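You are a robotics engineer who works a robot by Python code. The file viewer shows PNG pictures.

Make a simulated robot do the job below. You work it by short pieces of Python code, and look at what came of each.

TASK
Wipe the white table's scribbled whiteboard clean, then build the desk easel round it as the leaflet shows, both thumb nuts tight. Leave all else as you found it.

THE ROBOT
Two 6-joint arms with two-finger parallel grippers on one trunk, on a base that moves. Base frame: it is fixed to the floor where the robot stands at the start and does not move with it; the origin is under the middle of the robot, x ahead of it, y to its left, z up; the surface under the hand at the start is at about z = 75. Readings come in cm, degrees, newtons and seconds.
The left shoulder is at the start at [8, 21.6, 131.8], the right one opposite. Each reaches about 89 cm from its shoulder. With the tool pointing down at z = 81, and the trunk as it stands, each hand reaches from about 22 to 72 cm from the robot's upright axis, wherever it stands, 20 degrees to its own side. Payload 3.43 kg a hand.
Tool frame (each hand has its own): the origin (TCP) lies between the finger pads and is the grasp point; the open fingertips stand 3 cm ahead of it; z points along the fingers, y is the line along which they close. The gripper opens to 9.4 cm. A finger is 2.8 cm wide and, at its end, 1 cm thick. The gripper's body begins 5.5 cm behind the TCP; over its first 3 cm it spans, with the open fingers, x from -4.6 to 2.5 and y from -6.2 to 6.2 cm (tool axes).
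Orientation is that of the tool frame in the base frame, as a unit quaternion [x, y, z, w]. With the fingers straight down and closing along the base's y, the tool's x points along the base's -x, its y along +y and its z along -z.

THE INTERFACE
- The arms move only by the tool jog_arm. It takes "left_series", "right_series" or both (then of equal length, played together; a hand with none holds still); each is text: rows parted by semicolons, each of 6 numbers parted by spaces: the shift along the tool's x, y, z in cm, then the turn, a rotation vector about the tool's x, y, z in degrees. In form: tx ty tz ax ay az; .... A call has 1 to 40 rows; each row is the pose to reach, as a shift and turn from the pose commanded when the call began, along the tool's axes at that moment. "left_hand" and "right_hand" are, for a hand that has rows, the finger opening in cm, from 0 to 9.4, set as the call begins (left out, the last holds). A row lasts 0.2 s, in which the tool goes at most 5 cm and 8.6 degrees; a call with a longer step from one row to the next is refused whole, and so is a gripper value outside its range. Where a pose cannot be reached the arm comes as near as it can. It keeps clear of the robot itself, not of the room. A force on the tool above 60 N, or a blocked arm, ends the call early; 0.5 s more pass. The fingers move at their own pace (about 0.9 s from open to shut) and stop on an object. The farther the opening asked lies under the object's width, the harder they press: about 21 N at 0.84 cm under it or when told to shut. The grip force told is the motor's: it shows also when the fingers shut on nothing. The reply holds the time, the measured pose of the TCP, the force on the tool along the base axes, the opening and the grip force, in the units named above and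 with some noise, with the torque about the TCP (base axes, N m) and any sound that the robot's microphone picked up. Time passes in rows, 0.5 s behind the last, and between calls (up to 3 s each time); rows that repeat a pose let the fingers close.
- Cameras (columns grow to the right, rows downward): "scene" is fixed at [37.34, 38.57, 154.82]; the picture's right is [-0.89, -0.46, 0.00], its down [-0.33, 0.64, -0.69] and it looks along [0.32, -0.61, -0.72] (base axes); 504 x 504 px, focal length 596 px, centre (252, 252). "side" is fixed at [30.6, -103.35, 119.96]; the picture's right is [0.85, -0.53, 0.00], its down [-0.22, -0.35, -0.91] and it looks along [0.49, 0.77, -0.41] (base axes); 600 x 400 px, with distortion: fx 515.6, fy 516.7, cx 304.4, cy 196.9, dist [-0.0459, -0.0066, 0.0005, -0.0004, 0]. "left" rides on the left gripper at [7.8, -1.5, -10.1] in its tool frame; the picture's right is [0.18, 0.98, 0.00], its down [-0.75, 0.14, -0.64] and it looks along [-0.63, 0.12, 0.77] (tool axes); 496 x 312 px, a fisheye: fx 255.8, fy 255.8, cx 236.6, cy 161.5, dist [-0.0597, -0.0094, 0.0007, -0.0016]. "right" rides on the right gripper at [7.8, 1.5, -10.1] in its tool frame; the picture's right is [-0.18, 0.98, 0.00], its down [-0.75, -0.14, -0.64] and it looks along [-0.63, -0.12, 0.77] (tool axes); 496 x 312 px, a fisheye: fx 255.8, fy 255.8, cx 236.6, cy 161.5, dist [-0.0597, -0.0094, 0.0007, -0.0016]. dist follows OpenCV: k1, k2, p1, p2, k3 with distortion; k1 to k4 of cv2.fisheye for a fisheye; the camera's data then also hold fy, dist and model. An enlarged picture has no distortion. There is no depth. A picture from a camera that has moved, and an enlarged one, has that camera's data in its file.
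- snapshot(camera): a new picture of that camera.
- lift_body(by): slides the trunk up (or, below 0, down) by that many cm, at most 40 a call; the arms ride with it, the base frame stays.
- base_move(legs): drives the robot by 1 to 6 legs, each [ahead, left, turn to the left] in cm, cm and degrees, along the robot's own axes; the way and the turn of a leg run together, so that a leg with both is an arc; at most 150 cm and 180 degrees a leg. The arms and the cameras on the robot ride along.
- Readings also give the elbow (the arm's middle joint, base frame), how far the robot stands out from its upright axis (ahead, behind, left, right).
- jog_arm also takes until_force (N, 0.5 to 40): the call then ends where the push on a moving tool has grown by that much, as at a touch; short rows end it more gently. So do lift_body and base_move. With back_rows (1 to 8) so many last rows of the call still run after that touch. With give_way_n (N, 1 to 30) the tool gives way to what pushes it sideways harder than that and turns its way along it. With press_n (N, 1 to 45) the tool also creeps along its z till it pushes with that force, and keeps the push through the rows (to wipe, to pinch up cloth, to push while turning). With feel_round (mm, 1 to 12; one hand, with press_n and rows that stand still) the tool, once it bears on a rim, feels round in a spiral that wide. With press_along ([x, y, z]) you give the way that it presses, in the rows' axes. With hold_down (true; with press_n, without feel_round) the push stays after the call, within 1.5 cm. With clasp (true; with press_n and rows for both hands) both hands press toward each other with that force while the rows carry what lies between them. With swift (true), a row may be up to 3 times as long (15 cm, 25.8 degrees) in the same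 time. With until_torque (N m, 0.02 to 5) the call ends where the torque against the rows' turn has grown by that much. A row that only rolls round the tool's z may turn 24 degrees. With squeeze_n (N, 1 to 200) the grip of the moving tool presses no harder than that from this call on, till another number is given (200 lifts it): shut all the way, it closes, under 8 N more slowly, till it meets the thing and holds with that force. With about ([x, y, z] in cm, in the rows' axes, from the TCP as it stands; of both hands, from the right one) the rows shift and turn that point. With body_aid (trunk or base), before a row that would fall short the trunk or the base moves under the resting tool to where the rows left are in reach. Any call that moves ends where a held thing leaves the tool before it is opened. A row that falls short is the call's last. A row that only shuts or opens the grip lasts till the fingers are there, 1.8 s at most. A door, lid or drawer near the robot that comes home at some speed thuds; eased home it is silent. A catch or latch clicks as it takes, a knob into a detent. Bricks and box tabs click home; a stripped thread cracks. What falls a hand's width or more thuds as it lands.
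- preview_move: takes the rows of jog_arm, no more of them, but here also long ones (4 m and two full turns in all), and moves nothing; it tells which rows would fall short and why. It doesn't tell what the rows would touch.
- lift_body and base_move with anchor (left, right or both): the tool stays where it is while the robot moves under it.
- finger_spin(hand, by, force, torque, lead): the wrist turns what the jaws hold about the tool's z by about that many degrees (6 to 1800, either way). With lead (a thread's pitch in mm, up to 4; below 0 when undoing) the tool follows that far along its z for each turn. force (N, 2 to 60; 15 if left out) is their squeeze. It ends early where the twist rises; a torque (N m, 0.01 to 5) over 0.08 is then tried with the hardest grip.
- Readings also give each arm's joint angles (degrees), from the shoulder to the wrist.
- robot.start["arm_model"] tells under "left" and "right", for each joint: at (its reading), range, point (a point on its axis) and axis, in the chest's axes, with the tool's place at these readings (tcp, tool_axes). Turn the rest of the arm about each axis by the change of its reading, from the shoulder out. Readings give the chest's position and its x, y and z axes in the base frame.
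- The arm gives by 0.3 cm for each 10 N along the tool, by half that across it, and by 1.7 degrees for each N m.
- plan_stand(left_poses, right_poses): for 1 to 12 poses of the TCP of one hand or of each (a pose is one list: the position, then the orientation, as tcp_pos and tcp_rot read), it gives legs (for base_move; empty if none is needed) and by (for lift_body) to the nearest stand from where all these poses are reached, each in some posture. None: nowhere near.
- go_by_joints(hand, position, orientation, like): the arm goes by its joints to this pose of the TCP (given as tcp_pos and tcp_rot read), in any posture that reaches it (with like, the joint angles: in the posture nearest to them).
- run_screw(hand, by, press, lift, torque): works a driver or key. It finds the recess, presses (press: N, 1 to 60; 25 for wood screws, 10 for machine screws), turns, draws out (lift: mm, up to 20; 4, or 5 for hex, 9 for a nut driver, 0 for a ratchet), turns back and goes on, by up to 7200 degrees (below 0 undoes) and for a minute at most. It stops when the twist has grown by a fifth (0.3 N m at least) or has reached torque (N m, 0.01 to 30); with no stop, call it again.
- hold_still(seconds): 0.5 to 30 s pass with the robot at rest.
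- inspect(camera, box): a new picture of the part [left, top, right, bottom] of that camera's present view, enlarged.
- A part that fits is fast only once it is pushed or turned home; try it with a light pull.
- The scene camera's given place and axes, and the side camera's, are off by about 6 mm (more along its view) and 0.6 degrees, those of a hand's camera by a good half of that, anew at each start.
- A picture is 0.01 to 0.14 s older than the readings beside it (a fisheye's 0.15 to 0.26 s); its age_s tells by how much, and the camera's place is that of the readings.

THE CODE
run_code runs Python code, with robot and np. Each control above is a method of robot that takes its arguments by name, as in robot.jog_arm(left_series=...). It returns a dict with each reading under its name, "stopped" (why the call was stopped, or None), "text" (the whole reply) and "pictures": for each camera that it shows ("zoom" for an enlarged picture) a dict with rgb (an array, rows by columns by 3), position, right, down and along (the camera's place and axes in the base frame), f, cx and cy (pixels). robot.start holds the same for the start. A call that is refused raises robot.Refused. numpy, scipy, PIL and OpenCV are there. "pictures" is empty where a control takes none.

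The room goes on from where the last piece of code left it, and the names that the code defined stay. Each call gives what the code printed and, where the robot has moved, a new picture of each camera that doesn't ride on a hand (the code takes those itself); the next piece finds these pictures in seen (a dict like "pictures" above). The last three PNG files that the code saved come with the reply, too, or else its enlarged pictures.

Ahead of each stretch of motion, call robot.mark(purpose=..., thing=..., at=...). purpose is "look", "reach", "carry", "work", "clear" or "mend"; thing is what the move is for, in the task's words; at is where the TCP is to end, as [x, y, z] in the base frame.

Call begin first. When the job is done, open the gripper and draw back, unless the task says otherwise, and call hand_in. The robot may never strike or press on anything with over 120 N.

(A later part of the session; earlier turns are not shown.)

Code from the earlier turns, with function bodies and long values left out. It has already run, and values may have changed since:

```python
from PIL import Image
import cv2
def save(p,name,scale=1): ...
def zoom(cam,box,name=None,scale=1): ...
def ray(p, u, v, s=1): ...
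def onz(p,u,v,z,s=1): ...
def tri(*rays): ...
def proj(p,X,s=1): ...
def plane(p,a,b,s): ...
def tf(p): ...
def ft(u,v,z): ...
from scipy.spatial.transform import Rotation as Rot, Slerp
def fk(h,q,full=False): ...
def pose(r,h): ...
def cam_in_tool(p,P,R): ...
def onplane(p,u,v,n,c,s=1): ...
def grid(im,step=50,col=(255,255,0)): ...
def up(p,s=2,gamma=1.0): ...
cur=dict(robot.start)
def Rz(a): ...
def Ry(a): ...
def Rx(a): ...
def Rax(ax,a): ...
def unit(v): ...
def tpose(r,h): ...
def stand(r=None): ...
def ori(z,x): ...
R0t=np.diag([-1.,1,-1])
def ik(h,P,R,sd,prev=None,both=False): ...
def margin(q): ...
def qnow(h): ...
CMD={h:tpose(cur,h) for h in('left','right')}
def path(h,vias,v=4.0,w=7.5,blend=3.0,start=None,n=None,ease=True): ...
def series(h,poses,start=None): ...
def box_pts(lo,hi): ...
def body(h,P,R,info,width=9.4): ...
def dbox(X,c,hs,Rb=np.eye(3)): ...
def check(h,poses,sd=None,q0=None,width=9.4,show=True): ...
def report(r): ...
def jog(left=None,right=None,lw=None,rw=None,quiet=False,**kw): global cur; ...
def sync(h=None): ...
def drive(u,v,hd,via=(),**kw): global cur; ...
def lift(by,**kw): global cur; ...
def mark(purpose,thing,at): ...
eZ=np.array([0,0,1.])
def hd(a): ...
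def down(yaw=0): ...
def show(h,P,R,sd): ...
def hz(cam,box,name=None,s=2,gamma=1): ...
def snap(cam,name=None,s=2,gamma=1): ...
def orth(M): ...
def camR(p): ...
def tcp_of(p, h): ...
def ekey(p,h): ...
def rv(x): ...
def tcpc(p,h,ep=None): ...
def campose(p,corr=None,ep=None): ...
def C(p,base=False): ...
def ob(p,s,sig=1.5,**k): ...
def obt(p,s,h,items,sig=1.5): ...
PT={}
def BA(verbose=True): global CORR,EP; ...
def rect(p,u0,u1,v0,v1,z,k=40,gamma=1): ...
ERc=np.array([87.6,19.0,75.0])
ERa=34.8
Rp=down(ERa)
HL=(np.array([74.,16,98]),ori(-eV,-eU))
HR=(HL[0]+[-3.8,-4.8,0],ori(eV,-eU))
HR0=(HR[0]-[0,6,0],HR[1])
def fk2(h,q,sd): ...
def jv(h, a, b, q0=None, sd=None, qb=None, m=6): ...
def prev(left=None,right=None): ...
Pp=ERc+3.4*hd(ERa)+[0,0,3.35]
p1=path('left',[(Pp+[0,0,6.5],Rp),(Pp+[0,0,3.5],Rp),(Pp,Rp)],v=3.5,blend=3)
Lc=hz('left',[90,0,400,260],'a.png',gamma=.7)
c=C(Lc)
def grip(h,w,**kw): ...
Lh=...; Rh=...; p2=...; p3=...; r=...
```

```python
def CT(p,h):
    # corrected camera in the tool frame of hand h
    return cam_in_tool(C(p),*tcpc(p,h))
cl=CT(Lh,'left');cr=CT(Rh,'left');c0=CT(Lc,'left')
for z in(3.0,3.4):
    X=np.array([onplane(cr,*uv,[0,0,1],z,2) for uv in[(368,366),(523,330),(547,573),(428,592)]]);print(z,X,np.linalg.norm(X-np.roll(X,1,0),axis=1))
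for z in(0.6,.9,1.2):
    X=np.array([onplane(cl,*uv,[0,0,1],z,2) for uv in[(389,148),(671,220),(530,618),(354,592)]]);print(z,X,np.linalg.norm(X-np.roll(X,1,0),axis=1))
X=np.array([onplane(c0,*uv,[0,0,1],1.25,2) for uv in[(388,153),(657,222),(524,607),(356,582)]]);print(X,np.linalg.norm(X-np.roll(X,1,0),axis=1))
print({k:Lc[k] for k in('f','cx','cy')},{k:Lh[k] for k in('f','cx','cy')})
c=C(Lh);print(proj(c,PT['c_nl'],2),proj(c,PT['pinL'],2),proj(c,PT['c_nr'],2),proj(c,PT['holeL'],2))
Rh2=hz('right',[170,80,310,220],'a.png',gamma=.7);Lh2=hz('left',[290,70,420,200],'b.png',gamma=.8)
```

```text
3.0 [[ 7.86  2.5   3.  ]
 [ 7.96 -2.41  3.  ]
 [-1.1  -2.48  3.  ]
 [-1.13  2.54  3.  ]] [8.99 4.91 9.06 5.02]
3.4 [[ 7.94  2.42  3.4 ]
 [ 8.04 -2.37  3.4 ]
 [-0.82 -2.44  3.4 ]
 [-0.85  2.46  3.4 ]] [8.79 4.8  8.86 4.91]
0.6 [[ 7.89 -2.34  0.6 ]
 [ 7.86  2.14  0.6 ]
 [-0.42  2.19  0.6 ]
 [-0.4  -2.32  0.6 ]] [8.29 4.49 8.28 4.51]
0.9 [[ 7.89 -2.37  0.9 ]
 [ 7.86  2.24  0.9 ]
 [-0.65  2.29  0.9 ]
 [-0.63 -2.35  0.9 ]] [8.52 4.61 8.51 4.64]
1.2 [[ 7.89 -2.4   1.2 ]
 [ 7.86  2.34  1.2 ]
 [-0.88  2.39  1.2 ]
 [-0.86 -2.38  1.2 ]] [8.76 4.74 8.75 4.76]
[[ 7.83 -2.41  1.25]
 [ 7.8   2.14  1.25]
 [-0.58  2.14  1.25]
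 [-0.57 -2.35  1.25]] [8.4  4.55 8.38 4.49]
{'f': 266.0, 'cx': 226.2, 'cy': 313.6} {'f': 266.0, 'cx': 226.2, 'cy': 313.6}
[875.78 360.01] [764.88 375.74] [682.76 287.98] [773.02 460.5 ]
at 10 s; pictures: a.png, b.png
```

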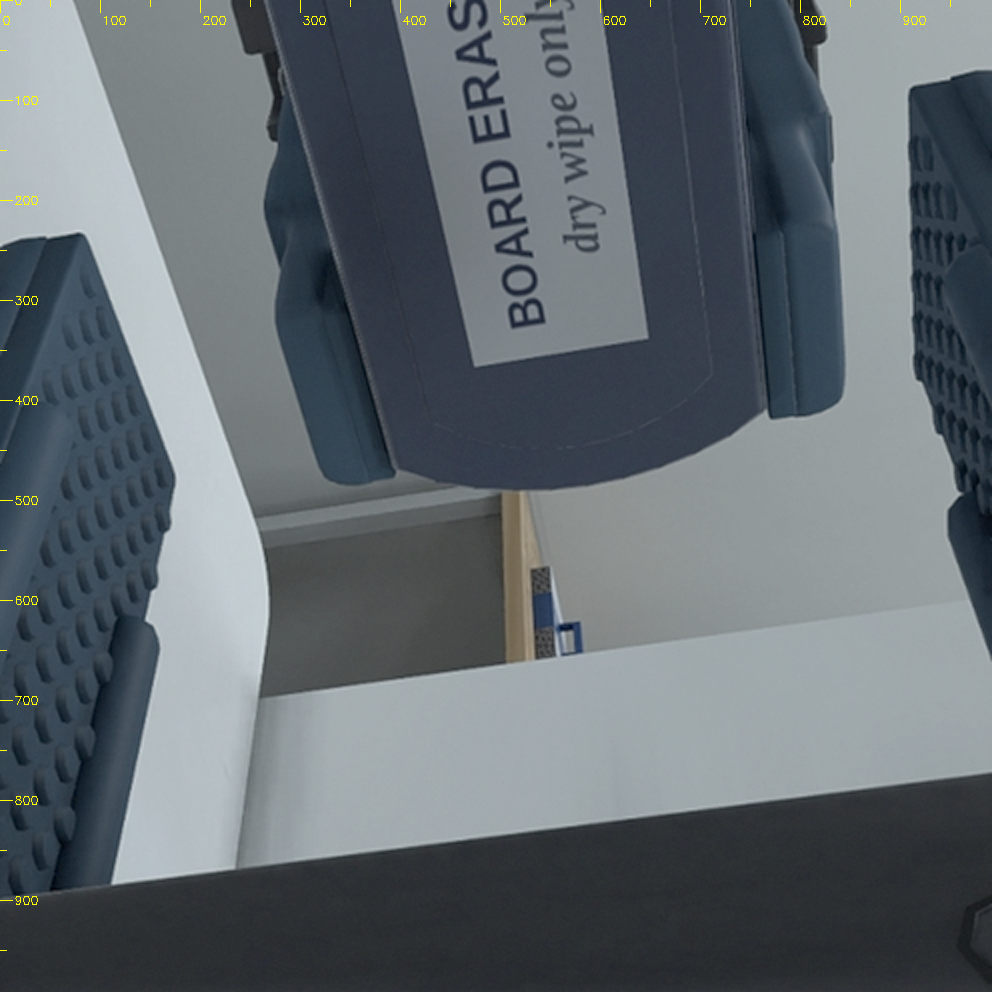

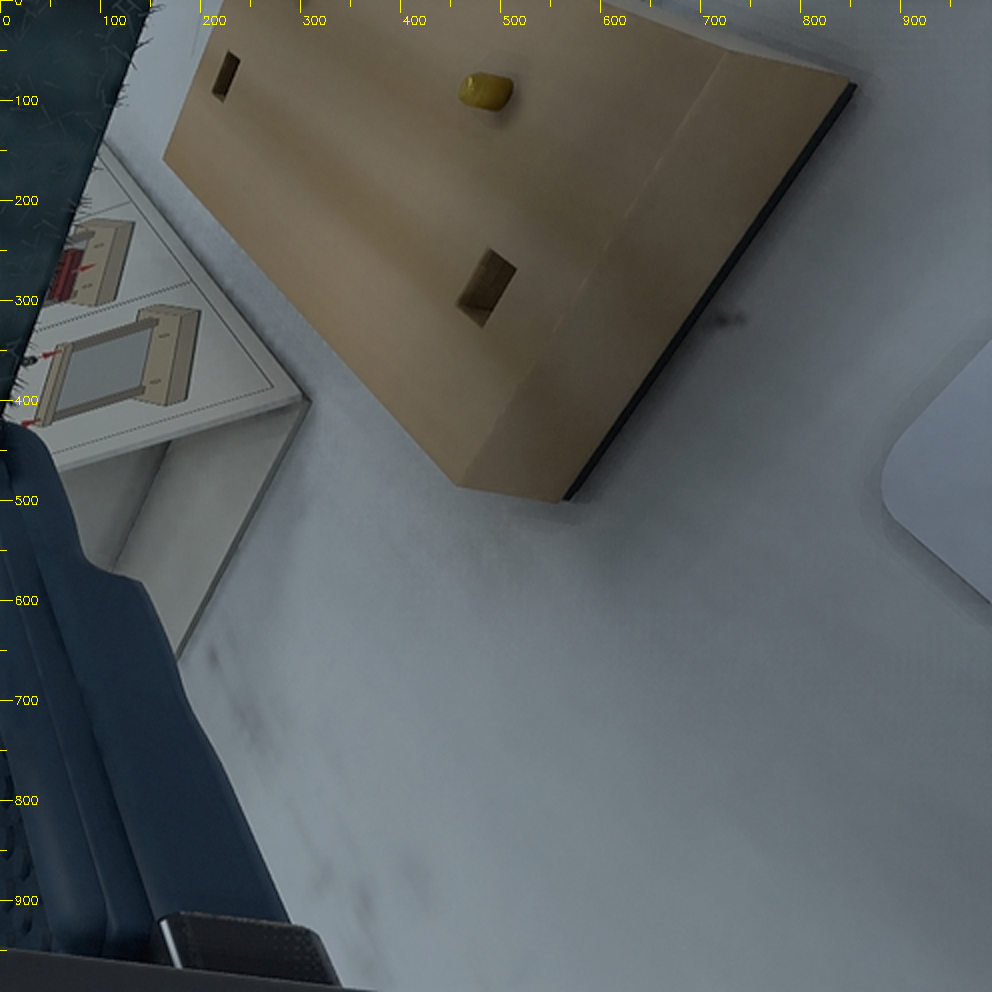

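```python
Lh3=hz('left',[90,0,400,260])
print(Lh['position'],Lh3['position'],Lh2['position'],Lh['age_s'],Lh3['age_s'])
def shift(a,b,box):
    x0,y0,x1,y1=box;A=a['rgb'][y0:y1,x0:x1].mean(2).astype(np.float32);B=b['rgb'][y0:y1,x0:x1].mean(2).astype(np.float32)
    return cv2.phaseCorrelate(A,B,cv2.createHanningWindow(A.shape[::-1],cv2.CV_32F))
print(shift(Lh,Lh3,(330,130,480,290)))
c=C(Lh2);print([proj(c,PT[k],2) for k in('c_nl','c_fl','c_fr','holeL','holeR','pinL')])
print('seen',(727,48),(458,485),(163,159),(486,287),(226,76),(464,91))
print(robot.snapshot(camera='left')['text'])
```

```text
[70.27 11.46 99.52] [70.27 11.46 99.52] [70.27 11.46 99.52] 0.176 0.176
((-0.02528988073457583, 0.008340843306257284), 0.9828956888516744)
[array([733.6 ,  52.48]), array([461.77, 488.42]), array([166.21, 162.9 ]), array([489.99, 290.71]), array([229.55,  80.18]), array([470.7 ,  89.78])]
seen (727, 48) (458, 485) (163, 159) (486, 287) (226, 76) (464, 91)
taken
at 10 s; pictures: 075_zoom.png
```

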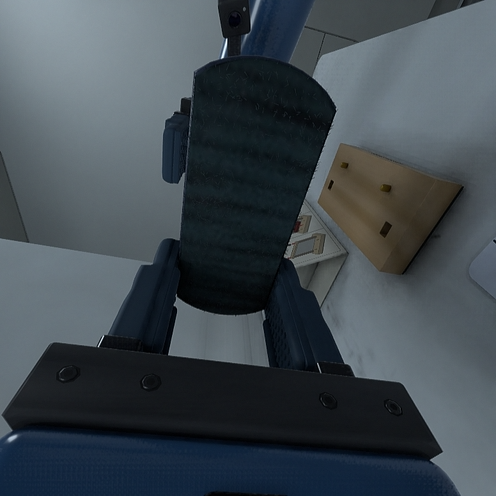

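```python
def blend(h,a=.7):
    P,R=tpose(cur,h);P0,R0=CMD[h];CMD[h]=(P0+a*(P-P0),Rot.from_rotvec(a*Rot.from_matrix(R@R0.T).as_rotvec()).as_matrix()@R0)
_jog=jog
def jog(left=None,right=None,settle=0,**kw):
    if settle:
        left=left and list(left)+[left[-1]]*settle;right=right and list(right)+[right[-1]]*settle
    r=_jog(left=left,right=right,**kw)
    for h in('left','right'):
        if r['stopped'] or 'press_n' in kw or 'until_force' in kw or 'give_way_n' in kw: sync(h)
        else: blend(h)
    return r
blend('left');blend('right')
PL,RL=CMD['left'];HR=(PL+RL@[3.8,0,4.9],RL@Rx(180))
mark('reach','eraser',HR[0])
r=jog(right=path('right',[HR],v=2.5))
r=grip('right',0)
Rh3=hz('right',[90,0,400,260],'a.png',gamma=.7)
```

```text
t 11.8 stopped: None
  left P [74.15 16.15 97.95] err [ 0.05  0.04 -0.02] [0.  0.  0.1] F [ 0.5 -0.3 -0.2] T [-0.01 -0.   -0.02] w 4.9 g 20.9 q [  6.   6.  93.  91. -95.  10.]
  right P [70.41 11.2  97.87] err [ 0.09  0.   -0.12] [-0.1  0.   0.2] F [-0.9  0.3  0.3] T [ 0.01  0.   -0.02] w 6.98 g 0.1 q [ -2.   1. 100.  90. -89.  11.]
  stand [ 26.43  11.5   -0.5  131.84] {"right joints allow a turn about the tool's z of": [160.0, -180.0]}
t 13.2 stopped: None
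  left P [74.15 16.14 97.92] err [ 0.02  0.   -0.04] [ 0.2 -0.1  0. ] F [-0.4  0.3 -1.8] T [ 0.09 -0.02  0.04] w 4.9 g 21.3 q [  6.   6.  93.  91. -95.  10.]
  right P [70.44 11.18 97.83] err [ 0.06 -0.01 -0.07] [0.1 0.  0.1] F [0.3 0.7 1.3] T [-0.01 -0.05 -0.02] w 4.89 g 21.1 q [ -2.   1. 100.  90. -89.  11.]
  stand [ 26.42  11.51  -0.5  131.84] {'left_mean force': [-0.19, -0.29, -1.07], 'right_mean force': [0.16, 0.42, 0.76], "right joints allow a turn about the tool's z of": [160.0, -180.0]}
at 13 s; pictures: scene, side, a.png
```

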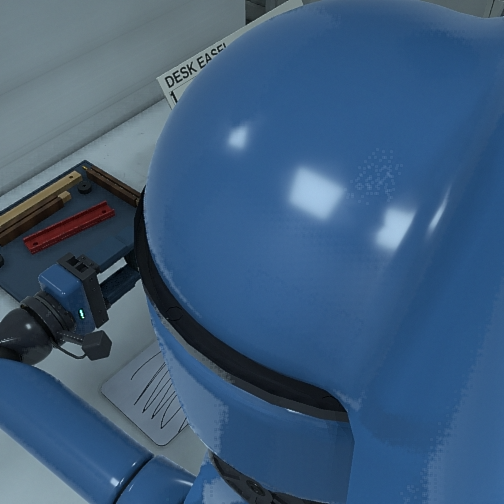

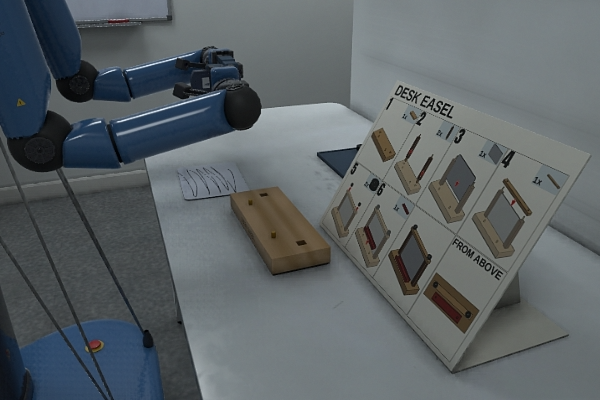

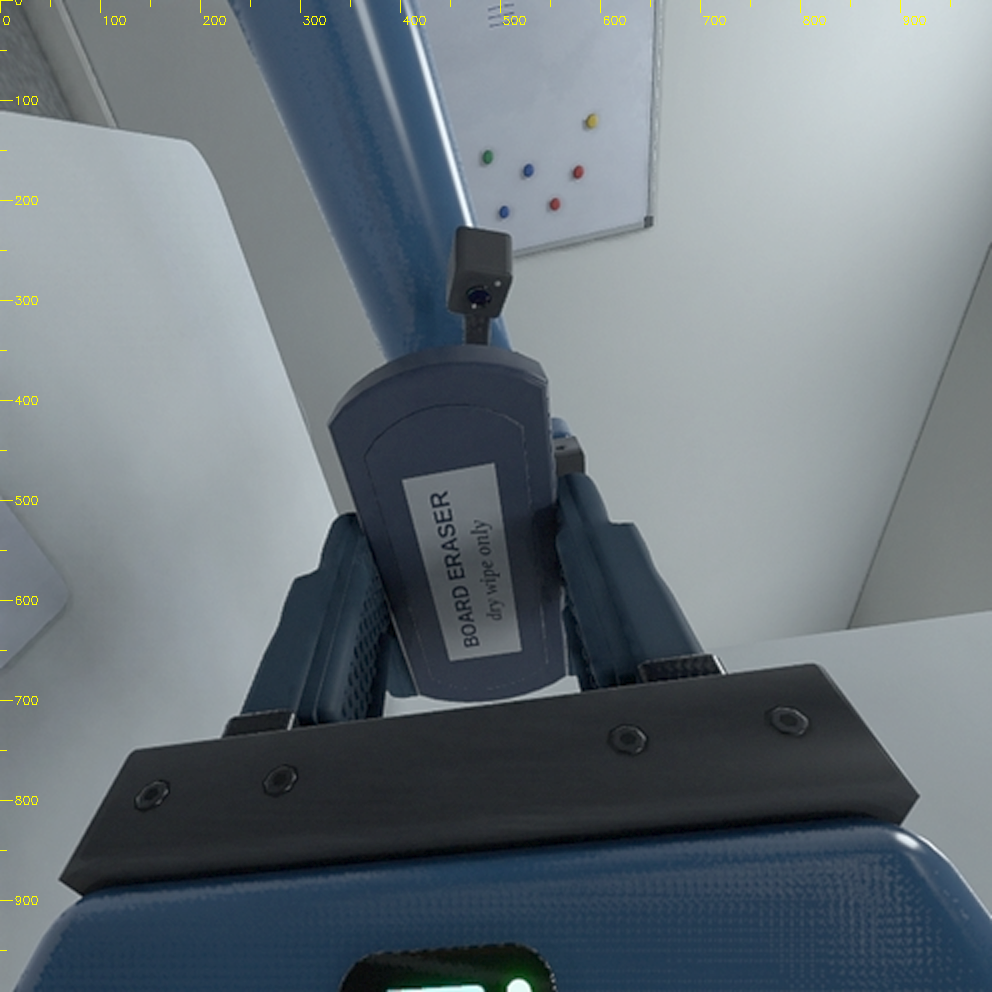

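```python
BC=np.array([68.3,14.93,75.3]);BY=2.0;bu=hd(BY);bv=hd(BY+90)
def bp(a,b,h=0): return BC+a*bu+b*bv+h*eZ
t_=np.radians(64);Rhold=ori(-bv*np.sin(t_)-eZ*np.cos(t_),-bv*np.cos(t_)+eZ*np.sin(t_))
def holdP(h): return bp(-0.9,9.0,h)-Rhold@[-1.4,0,3]
Rw=down(BY+90)
def wp(a,b,h=0): return bp(a,b-0.25,h+3.75)
PL,RL=CMD['left'];PR,RR=CMD['right']
pl=[CMD['left']]*3+path('left',[(PL+[0,5,0],RL),(holdP(5)+[0,1,0],Rhold),(holdP(0.7),Rhold)],v=3.5)
pr=[CMD['right']]*5+path('right',jv('right',CMD['right'],(wp(4.5,-5.6,4),Rw))+[(wp(4.5,-5.6,0.8),Rw)])
check('left',pl);check('right',pr)
def cloud(h,P,R,w,extra=None):
    o=body(h,P,R,dict(E=P-25*R[:,2],W=P-20*R[:,2],S=P-25*R[:,2]),w);X=[];rr=[]
    for k in('fing','body','cam','wrist'): X.append(o[k][0]);rr+=[o[k][1]]*len(o[k][0])
    if extra is not None: X.append(extra@R.T+P);rr+=[0]*len(extra)
    return np.vstack(X),np.array(rr)
def gap(pl,pr,wl,wr,el=None,er=None):
    out=[]
    for i in range(max(len(pl),len(pr))):
        A,ra=cloud('left',*pl[min(i,len(pl)-1)],wl,el);B,rb=cloud('right',*pr[min(i,len(pr)-1)],wr,er)
        out.append((np.linalg.norm(A[:,None]-B[None],axis=2)-ra[:,None]-rb[None]).min())
    return np.round(out,1)
ERbox=box_pts([-5.6,-2.4,1.55],[5.1,2.4,3.75])
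print(gap(pl,pr,9.4,4.9,None,ERbox));print([round((ERbox@R.T+P)[:,2].min(),1) for P,R in pr])
prev(pl,pr)
```

```text
left rows 20 margin 8.8 reach 12.7 maxstep [4. 1. 5. 3. 4. 6.]
  qmin [   6.   -2.   84.   61. -106.   10.] qmax [ 21.   7.  96.  92. -95.  79.] qend [  20.   -1.   84.   61. -102.   75.]
  near {('fing', 'table'): (1.0, 19), ('body', 'table'): (2.5, 19)}
right rows 24 margin 8.0 reach 14.8 maxstep [2. 1. 3. 6. 3. 5.]
  qmin [ -27.    1.   90.    0. -107.  -65.] qmax [ -2.  13.  99.  90. -89.  11.] qend [ -27.   13.   90.    0. -102.  -65.]
  near {('fing', 'table'): (1.8, 23)}
[1.8 1.8 1.8 1.5 3.  3.5 3.  2.5 2.1 2.  2.1 2.2 2.4 2.7 3.  3.4 4.  4.7 5.3 5.9 6.6 7.4 8.  8. ]
[np.float64(95.4), np.float64(95.4), np.float64(95.4), np.float64(95.4), np.float64(95.4), np.float64(94.8), np.float64(92.9), np.float64(90.6), np.float64(88.5), np.float64(86.5), np.float64(84.6), np.float64(83.0), np.float64(81.6), np.float64(80.3), np.float64(79.3), np.float64(78.5), np.float64(77.9), np.float64(77.6), np.float64(77.6), np.float64(77.7), np.float64(78.2), np.float64(78.7), np.float64(77.2), np.float64(76.1)]
preview: every row is in reach
at 13 s; pictures: scene, side
```

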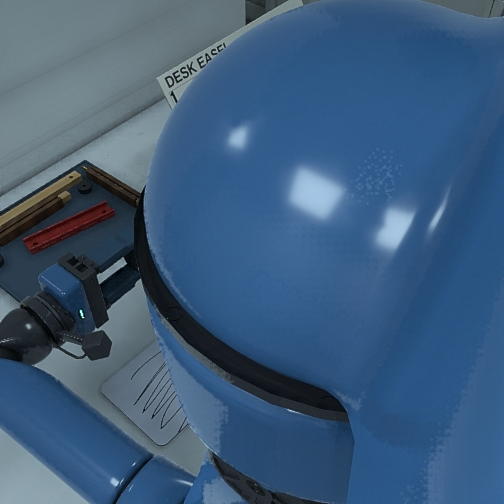

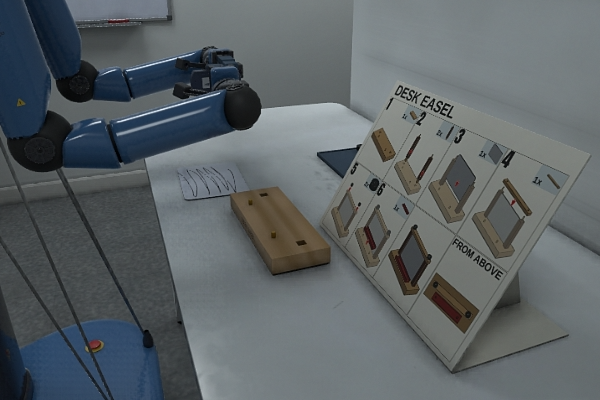

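```python
pl=[CMD['left']]*3+path('left',[(PL+[0,9,-1],RL),(holdP(5)+[0,2,0],Rhold),(holdP(0.7),Rhold)],v=4)
pr=[CMD['right']]*5+path('right',[(wp(4.5,-5.6,2.5),Rw),(wp(4.5,-5.6,0.8),Rw)],blend=2)
q=check('left',pl);q2=check('right',pr);g=gap(pl,pr,9.4,4.9,None,ERbox);print(g)
ok=min(margin(ik('right',*p,stand(),qnow('right'))[0]) for p in pr)>3 and g[5:].min()>2
print(ok)
if ok:
    mark('reach','whiteboard',holdP(0))
    r=jog(left=pl,right=pr,lw=9.4,settle=1)
    La2=hz('left',[60,0,430,260],'a.png',gamma=.8);Ra2=hz('right',[60,0,430,260],'b.png',gamma=.8)
```

```text
left rows 20 margin 7.2 reach 12.7 maxstep [5. 2. 5. 3. 5. 6.]
  qmin [   6.   -2.   84.   61. -108.    9.] qmax [ 23.   9.  94.  92. -95.  78.] qend [  20.   -1.   84.   61. -102.   75.]
  near {('fing', 'table'): (1.0, 19), ('body', 'table'): (2.5, 19)}
right rows 24 margin -0.6 reach 14.8 maxstep [2. 2. 2. 6. 4. 5.]
  qmin [ -27.    1.   90.    0. -116.  -65.] qmax [ -2.  17.  99.  90. -89.  11.] qend [ -27.   13.   90.    0. -102.  -65.]
  near {('fing', 'table'): (1.8, 23)}
[1.8 1.8 1.8 1.5 3.2 6.5 6.9 6.6 6.3 6.1 5.9 5.9 6.  6.3 6.6 7.1 7.6 8.2 8.1 7.8 7.6 7.7 8.  8. ]
False
at 13 s; pictures: none, as the robot has not moved
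```

```python
def mid(a,b,t): return (np.array(a[0])+t*(np.array(b[0])-a[0]),Slerp([0,1],Rot.from_matrix([a[1],b[1]]))(t).as_matrix())
J=jv('right',CMD['right'],(wp(4.5,-5.6,2.5),Rw));m=J[2];m=(m[0]+[0,2,1.5],m[1])
pr=[CMD['right']]*5+path('right',[m,(wp(4.5,-5.6,2.8),Rw),(wp(4.5,-5.6,0.8),Rw)],blend=3)
q2=check('right',pr);g=gap(pl,pr,9.4,4.9,None,ERbox);print(g);print(np.array([(ERbox@R.T+P)[:,2].min() for P,R in pr]).round(1))
ok=min(margin(ik('right',*p,stand(),qnow('right'))[0]) for p in pr)>3 and g[5:].min()>2
print(ok)
if ok:
    mark('reach','whiteboard',holdP(0))
    r=jog(left=pl,right=pr,lw=9.4,settle=1)
    La2=hz('left',[60,0,430,260],'a.png',gamma=.8);Ra2=hz('right',[60,0,430,260],'b.png',gamma=.8)
```

```text
right rows 24 margin 7.8 reach 14.8 maxstep [2. 1. 2. 6. 3. 5.]
  qmin [ -27.    1.   90.    0. -107.  -65.] qmax [ -2.  14.  99.  90. -89.  11.] qend [ -27.   13.   90.    0. -102.  -65.]
  near {('fing', 'table'): (1.8, 23)}
[1.8 1.8 1.8 1.5 3.2 6.4 6.3 5.6 4.7 4.  3.4 2.9 2.5 2.4 2.4 2.9 3.7 4.7 5.4 5.7 6.2 7.1 7.9 8. ]
[95.4 95.4 95.4 95.4 95.4 94.9 93.2 91.3 89.4 87.6 85.9 84.2 82.7 81.3 80.3 79.7 79.3 78.9 78.6 78.4 78.3 78.1 77.1 76.1]
True
t 19.1 stopped: None
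  left P [66.96 25.97 78.66] err [-0.05 -0.    0.09] [-0.1 -0.1 -0.4] F [-0.2  0.1 -1.4] T [ 0.02  0.02 -0.01] w 9.42 g 0.1 q [  20.   -1.   84.   61. -102.   75.]
  right P [72.85  9.08 79.83] err [-0.15 -0.16 -0.02] [-0.1 -0.2 -0. ] F [-0.2 -0.9  0. ] T [-0.01  0.01  0.02] w 4.89 g 21.2 q [ -27.   12.   90.   -0. -102.  -66.]
  stand [ 26.42  11.51  -0.5  131.84] {"left joints allow a turn about the tool's z of": [240.0, -90.0], "right joints allow a turn about the tool's z of": [230.0, -100.0]}
at 19 s; pictures: scene, side, a.png, b.png
```

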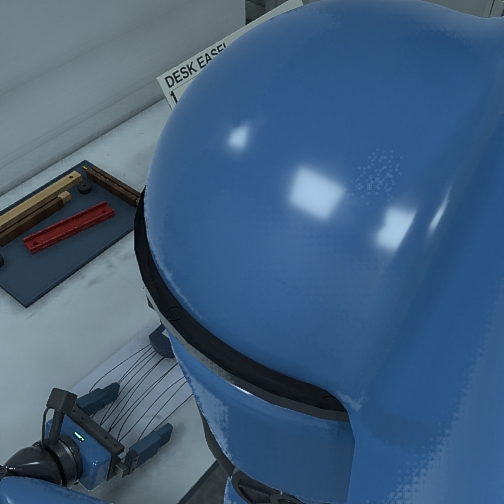

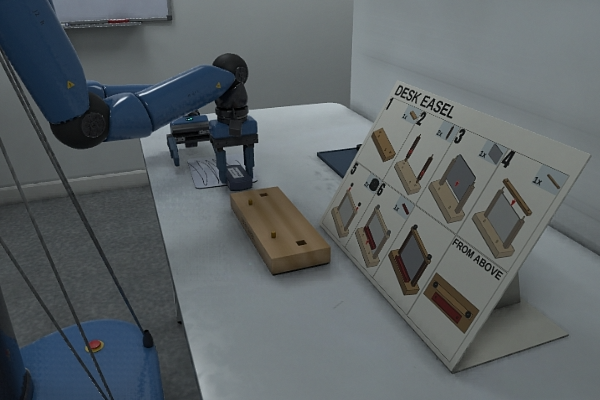

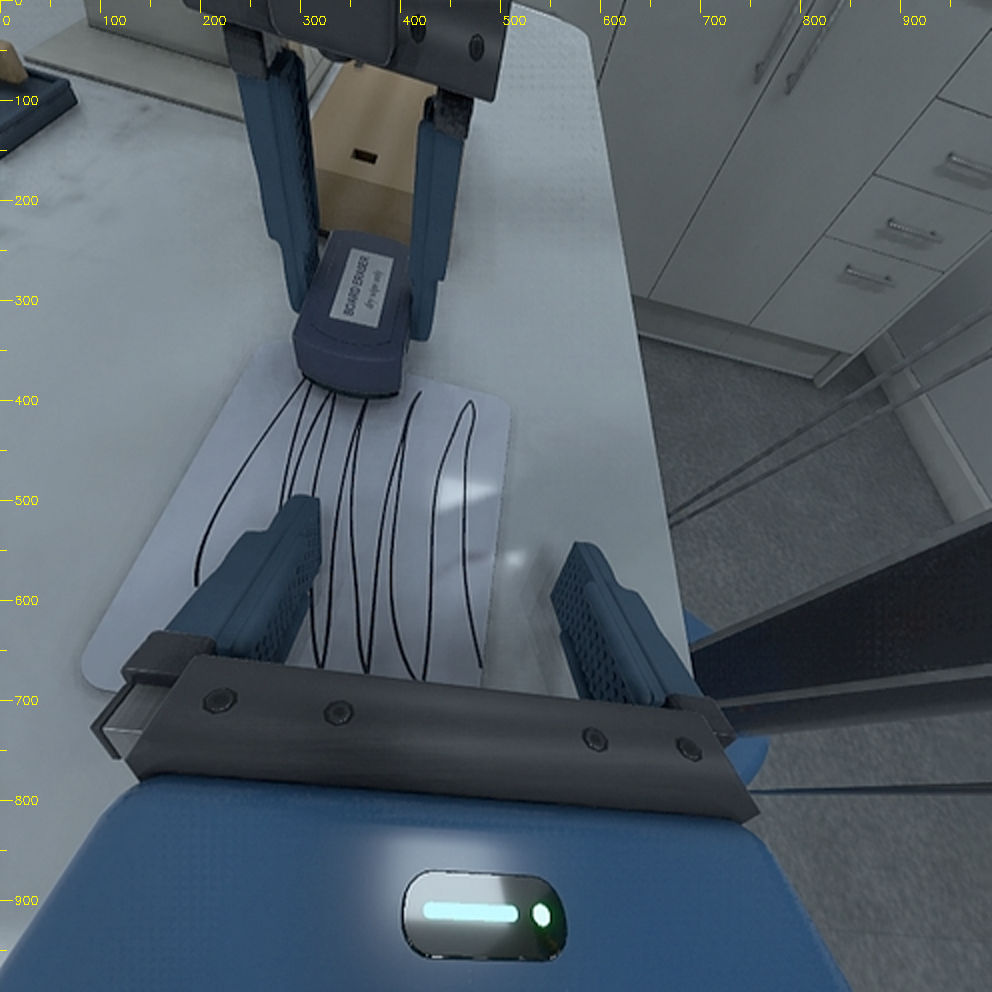

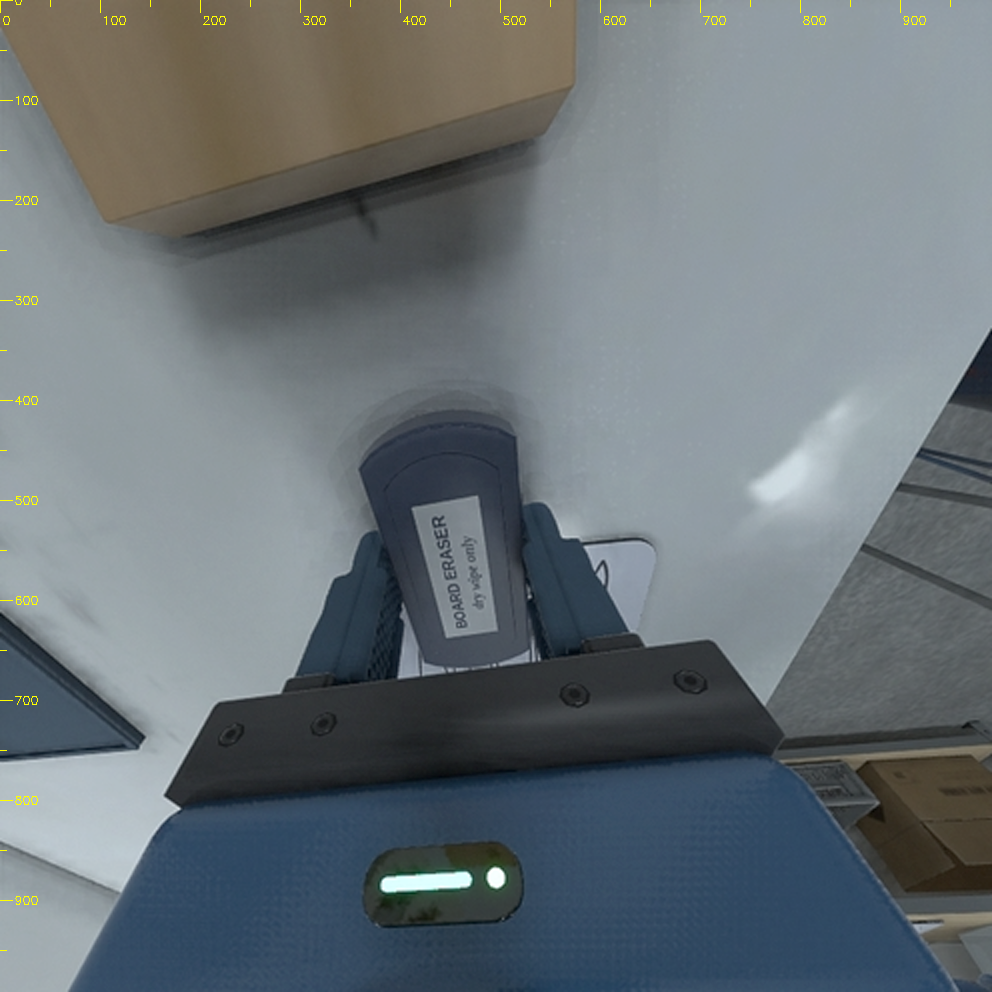

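```python
c=C(La2);print({k:proj(c,PT[k],2).round() for k in('s0','s1','s3','s4','s5','s6','s7','holeL')})
P,R=tpose(cur,'left');print(R)
for sy in(1,-1):
    for sx in(1,-1):
        X=P+R@[1.37*sx,4.77*sy,3];print(sx,sy,X,proj(c,X,2).round(),proj(c,X*[1,1,0]+[0,0,75.3],2).round())
print(c['position'],La2['f'])
hz('scene',[60,350,210,500],'a.png');hz('side',[150,110,290,203],'b.png');
```

```text
{'s0': array([555., 566.]), 's1': array([315., 494.]), 's3': array([424., 566.]), 's4': array([463., 569.]), 's5': array([509., 582.]), 's6': array([527., 354.]), 's7': array([483., 345.]), 'holeL': array([364., 158.])}
[[ 0.01 -1.    0.03]
 [-0.44 -0.03 -0.9 ]
 [ 0.9  -0.   -0.44]]
1 1 [62.29 22.54 78.57] [574. 541.] [541. 581.]
-1 1 [62.26 23.74 76.11] [549. 597.] [542. 605.]
1 -1 [71.83 22.81 78.59] [319. 498.] [329. 549.]
-1 -1 [71.8  24.01 76.12] [321. 563.] [323. 573.]
[68.13 31.61 89.98] 191.9
at 19 s; pictures: a.png, b.png
```

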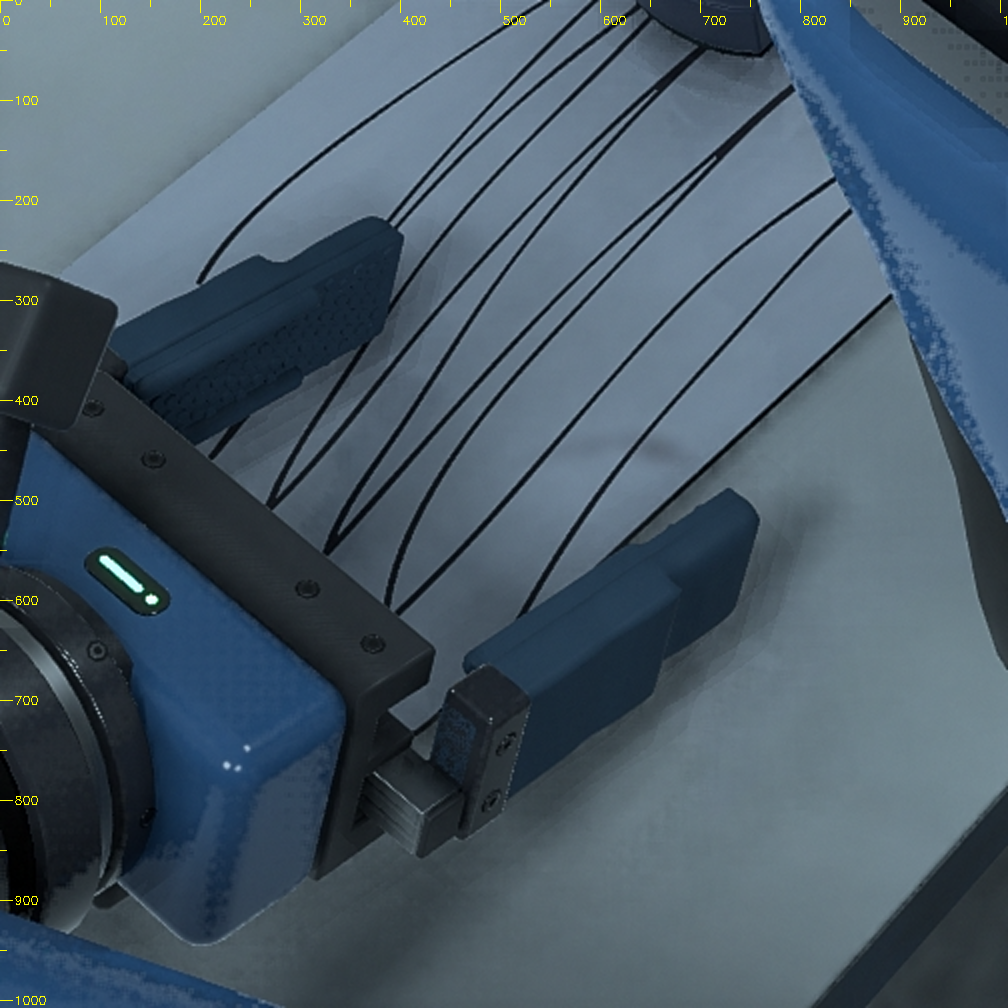

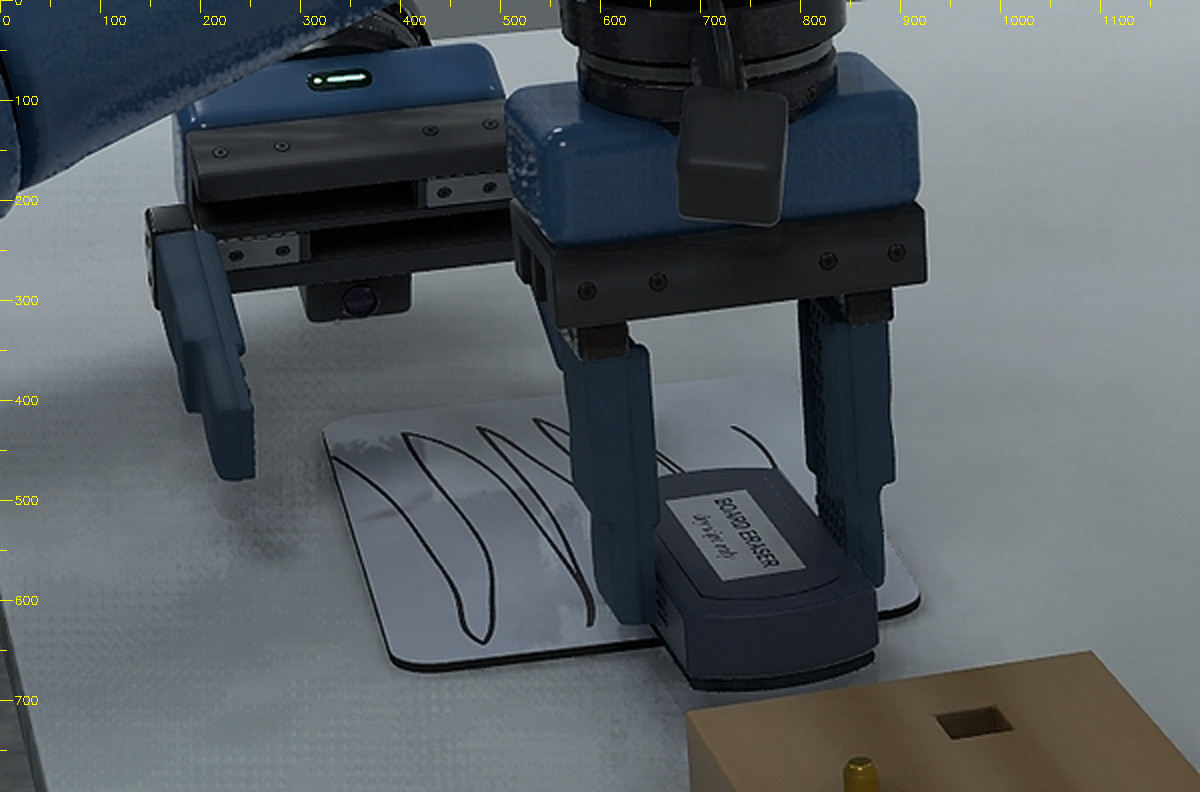

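```python
print(cur['text'])
Sb3=hz('side',[150,110,290,203]);Sc3=hz('scene',[60,320,240,500])
Image.fromarray(np.hstack([rect(La2,58,84,2,32,75.29,30),rect(Sb3,58,84,2,32,75.29,30)])).save('a.png')
cl=C(La2);cs=C(Sb3)
new={}
for k,a,b in[('s0',(481,667),(333,458)),('s1',(196,584),(733,427)),('s3',(320,669),(535,419)),('s4',(367,674),(479,428)),('s6',(471,401),(484,643)),('s7',(419,392),(589,625))]:
    X,e=tri(ray(cl,*a,2),ray(cs,*b,2));new[k]=X;print(k,X,e,X-PT[k],onz(cl,*a,75.29,2))
def rigid2(A,B):
    A=np.array(A)[:,:2];B=np.array(B)[:,:2];a=A-A.mean(0);b=B-B.mean(0);th=np.degrees(np.arctan2((a[:,0]*b[:,1]-a[:,1]*b[:,0]).sum(),(a*b).sum()))
    R=Rz(th)[:2,:2];t=B.mean(0)-R@A.mean(0);return th,t,np.abs(A@R.T+t-B).max()
th,t,e=rigid2([PT[k] for k in new],list(new.values()));print(th,t,e,Rz(th)[:2,:2]@BC[:2]+t)
hz('scene',[0,140,180,320],'b.png');
```

```text
time: 19.1
left_tcp_pos: [70.96, 11.11, 78.66]
left_tcp_rot: [-0.541, 0.653, -0.339, -0.408]
left_ft_force: [-0.2, 0.1, -1.4]
left_torque: [0.02, 0.02, -0.01]
left_width: 9.42
left_grip_force: 0.1
left_joint angles: [20.1, -1.4, 0.0, 83.8, 61.2, -102.5, 75.0]
left_elbow: [43.35, 25.13, 95.63]
right_tcp_pos: [73.11, -6.65, 79.83]
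right_tcp_rot: [-0.641, 0.768, -0.002, 0.0]
right_ft_force: [-0.4, -0.8, 0.0]
right_torque: [-0.01, 0.01, 0.02]
right_width: 4.89
right_grip_force: 21.2
right_joint angles: [-26.9, 12.2, 0.0, 90.3, -0.2, -102.3, -65.5]
right_elbow: [42.26, -14.45, 97.18]
left joints allow a turn about the tool's z of: [240.0, -90.0]
right joints allow a turn about the tool's z of: [230.0, -100.0]
trunk travel left (down, up): [-65.0, 19.0]
robot x, y, heading: [28.43, 5.66, -12.8]
stands out: [51.6, 39.8, 38.7, 36.3]
chest position: [28.27, 5.62, 131.84]
chest axes: [[0.9754, -0.2203, -0.0002], [0.2203, 0.9754, 0.0], [0.0002, 0.0, 1.0]]
s0 [64.78 27.01 75.26] [0.02, 0.02] [3.21 5.45 0.  ] [64.8  27.02 75.29]
s1 [76.32 25.45 75.32] [0.01, 0.01] [3.25 5.32 0.01] [76.35 25.44 75.29]
s3 [70.92 28.07 75.35] [0.04, 0.04] [3.24 5.26 0.07] [70.97 28.05 75.29]
s4 [69.21 27.98 75.3 ] [0.01, 0.01] [3.24 5.37 0.02] [69.22 27.98 75.29]
s6 [66.49 11.65 75.28] [0.0, 0.0] [3.16 5.43 0.03] [66.5  11.67 75.29]
s7 [69.38 11.92 75.29] [0.05, 0.05] [3.23 5.51 0.  ] [69.44 11.9  75.29]
-0.2540956511871467 [3.15 5.68] 0.12512898138996675 [71.51 20.31]
at 19 s; pictures: a.png, b.png
```

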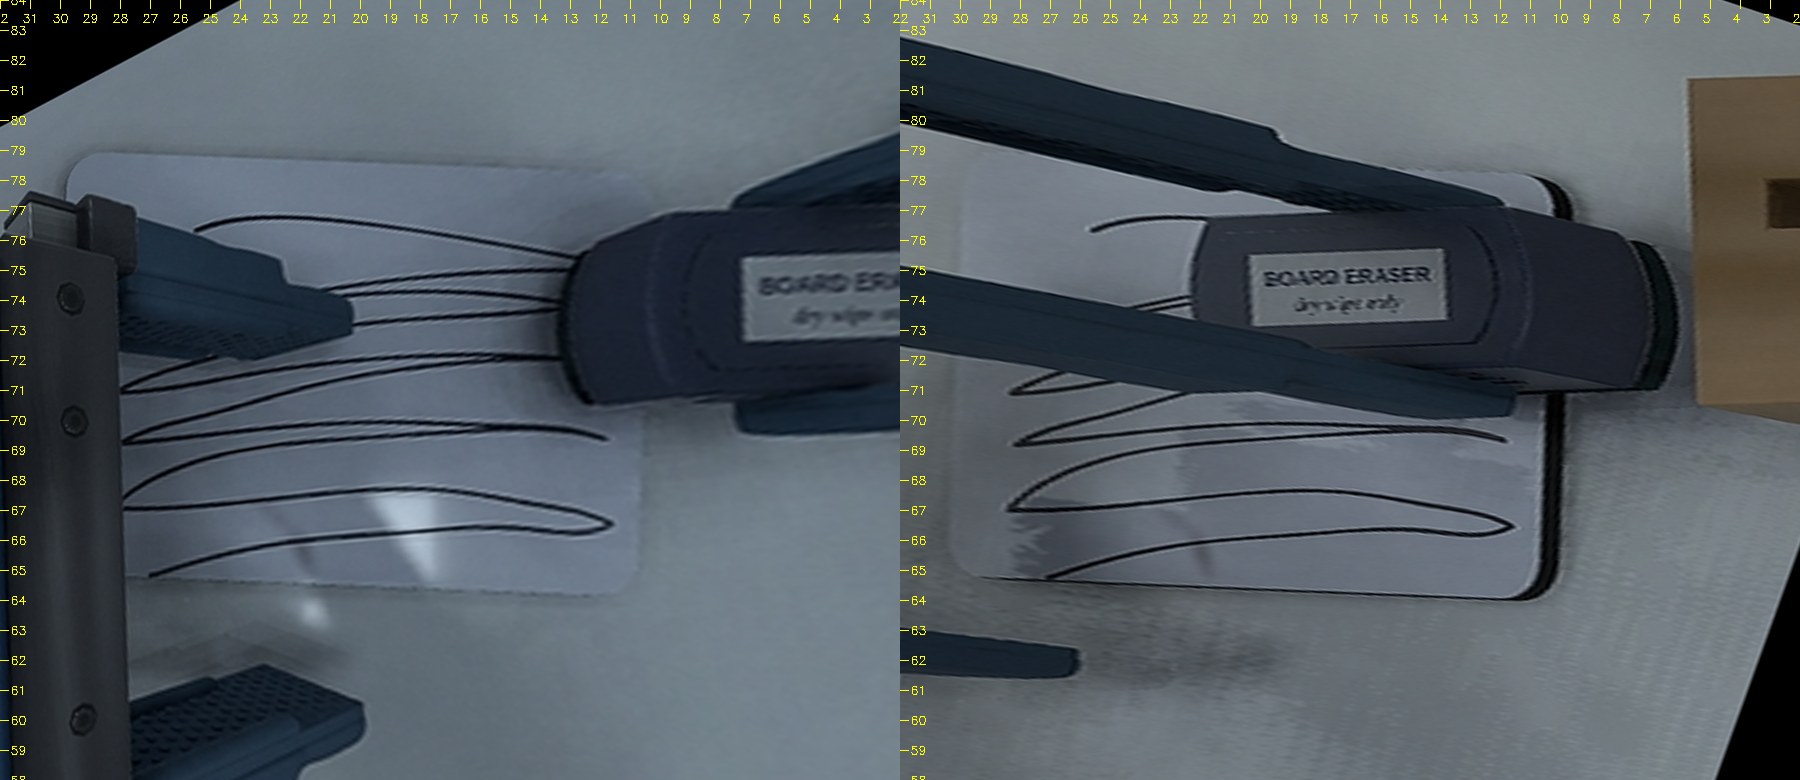

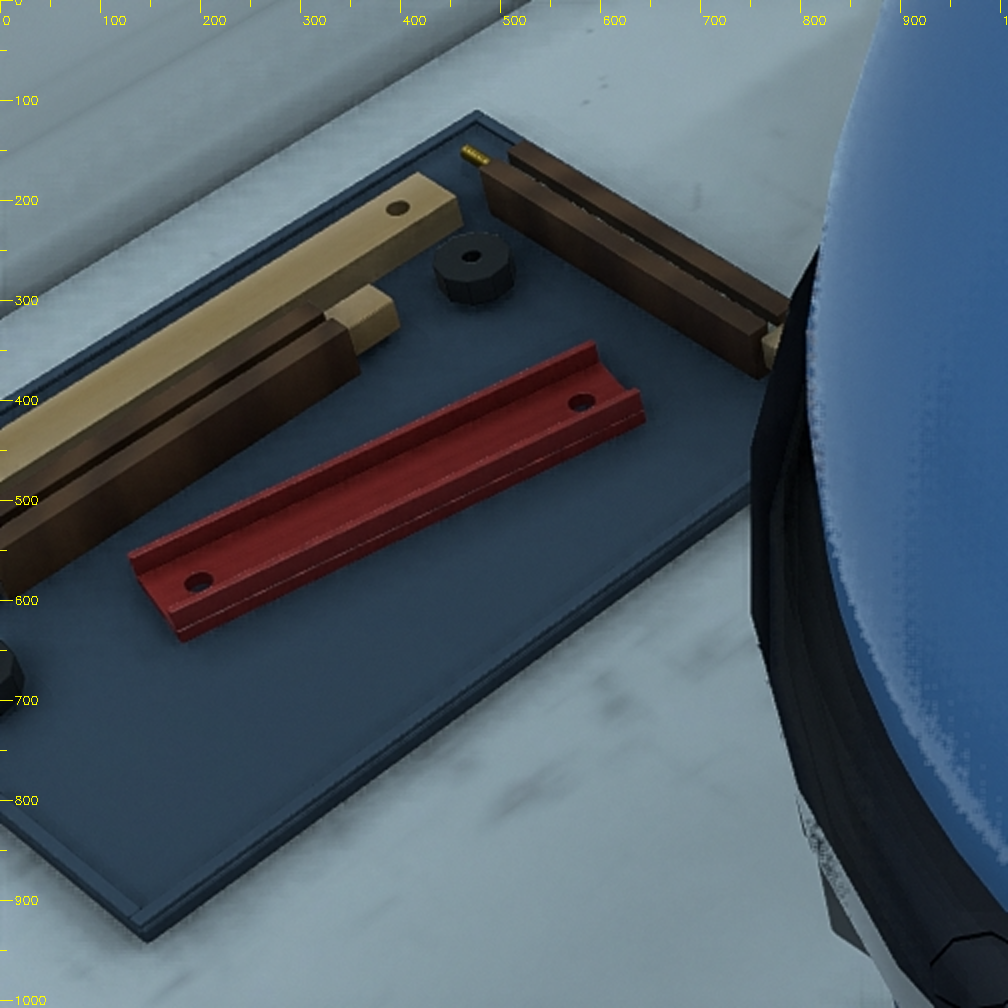

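```python
BC=np.array([71.52,20.32,75.3]);BY=1.85;bu=hd(BY);bv=hd(BY+90)
Rhold=ori(-bv*np.sin(t_)-eZ*np.cos(t_),-bv*np.cos(t_)+eZ*np.sin(t_));Rw=down(BY+90)
pl=path('left',[((CMD['left'][0]+holdP(2))/2,Rhold),(holdP(0.4),Rhold)],v=2.5,blend=2);pr=path('right',[(wp(4.5,-5.6,0.5),Rw)],v=2.5)
check('left',pl);check('right',pr)
mark('mend','whiteboard',holdP(0))
r=jog(left=pl,right=pr,settle=1)
La3=hz('left',[60,0,430,260],'a.png',gamma=.8)
c=C(La3);sh=np.array([3.22,5.39,0]);print({k:proj(c,PT[k]+sh,2).round() for k in('s0','s1','s3','s4','s5','s6','s7')})
```

```text
left rows 5 margin 8.7 reach 9.2 maxstep [2. 3. 4. 1. 2. 2.]
  qmin [  21.   -1.   73.   59. -106.   70.] qmax [  26.    7.   83.   61. -103.   75.] qend [  26.    7.   73.   59. -106.   70.]
  near {('fing', 'table'): (0.7, 4), ('body', 'table'): (2.2, 4)}
right rows 5 margin 13.2 reach 10.2 maxstep [1. 3. 4. 0. 1. 1.]
  qmin [ -31.   13.   76.   -0. -102.  -65.] qmax [-27.  22.  89.  -0. -98. -61.] qend [-31.  22.  76.  -0. -98. -61.]
  near {('fing', 'table'): (1.5, 4)}
t 20.6 stopped: None
  left P [70.41 31.29 78.2 ] err [ 0.15 -0.08 -0.07] [-0.1 -0.1 -0.2] F [-1.  -0.2 -0.5] T [-0.    0.02 -0.01] w 9.42 g 0.1 q [  26.    8.   72.   59. -106.   70.]
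  right P [76.33 14.67 79.5 ] err [ 0.12  0.05 -0.05] [-0.1 -0.2 -0.1] F [-0.1 -0.2  0.4] T [ 0.03 -0.03  0.01] w 4.89 g 21.2 q [-31.  22.  76.  -0. -98. -61.]
  stand [ 26.4   11.51  -0.5  131.84] {"left joints allow a turn about the tool's z of": [240.0, -100.0], "right joints allow a turn about the tool's z of": [230.0, -110.0]}
{'s0': array([563., 563.]), 's1': array([318., 489.]), 's3': array([430., 561.]), 's4': array([469., 565.]), 's5': array([516., 578.]), 's6': array([532., 349.]), 's7': array([488., 339.])}
at 21 s; pictures: scene, side, a.png
```

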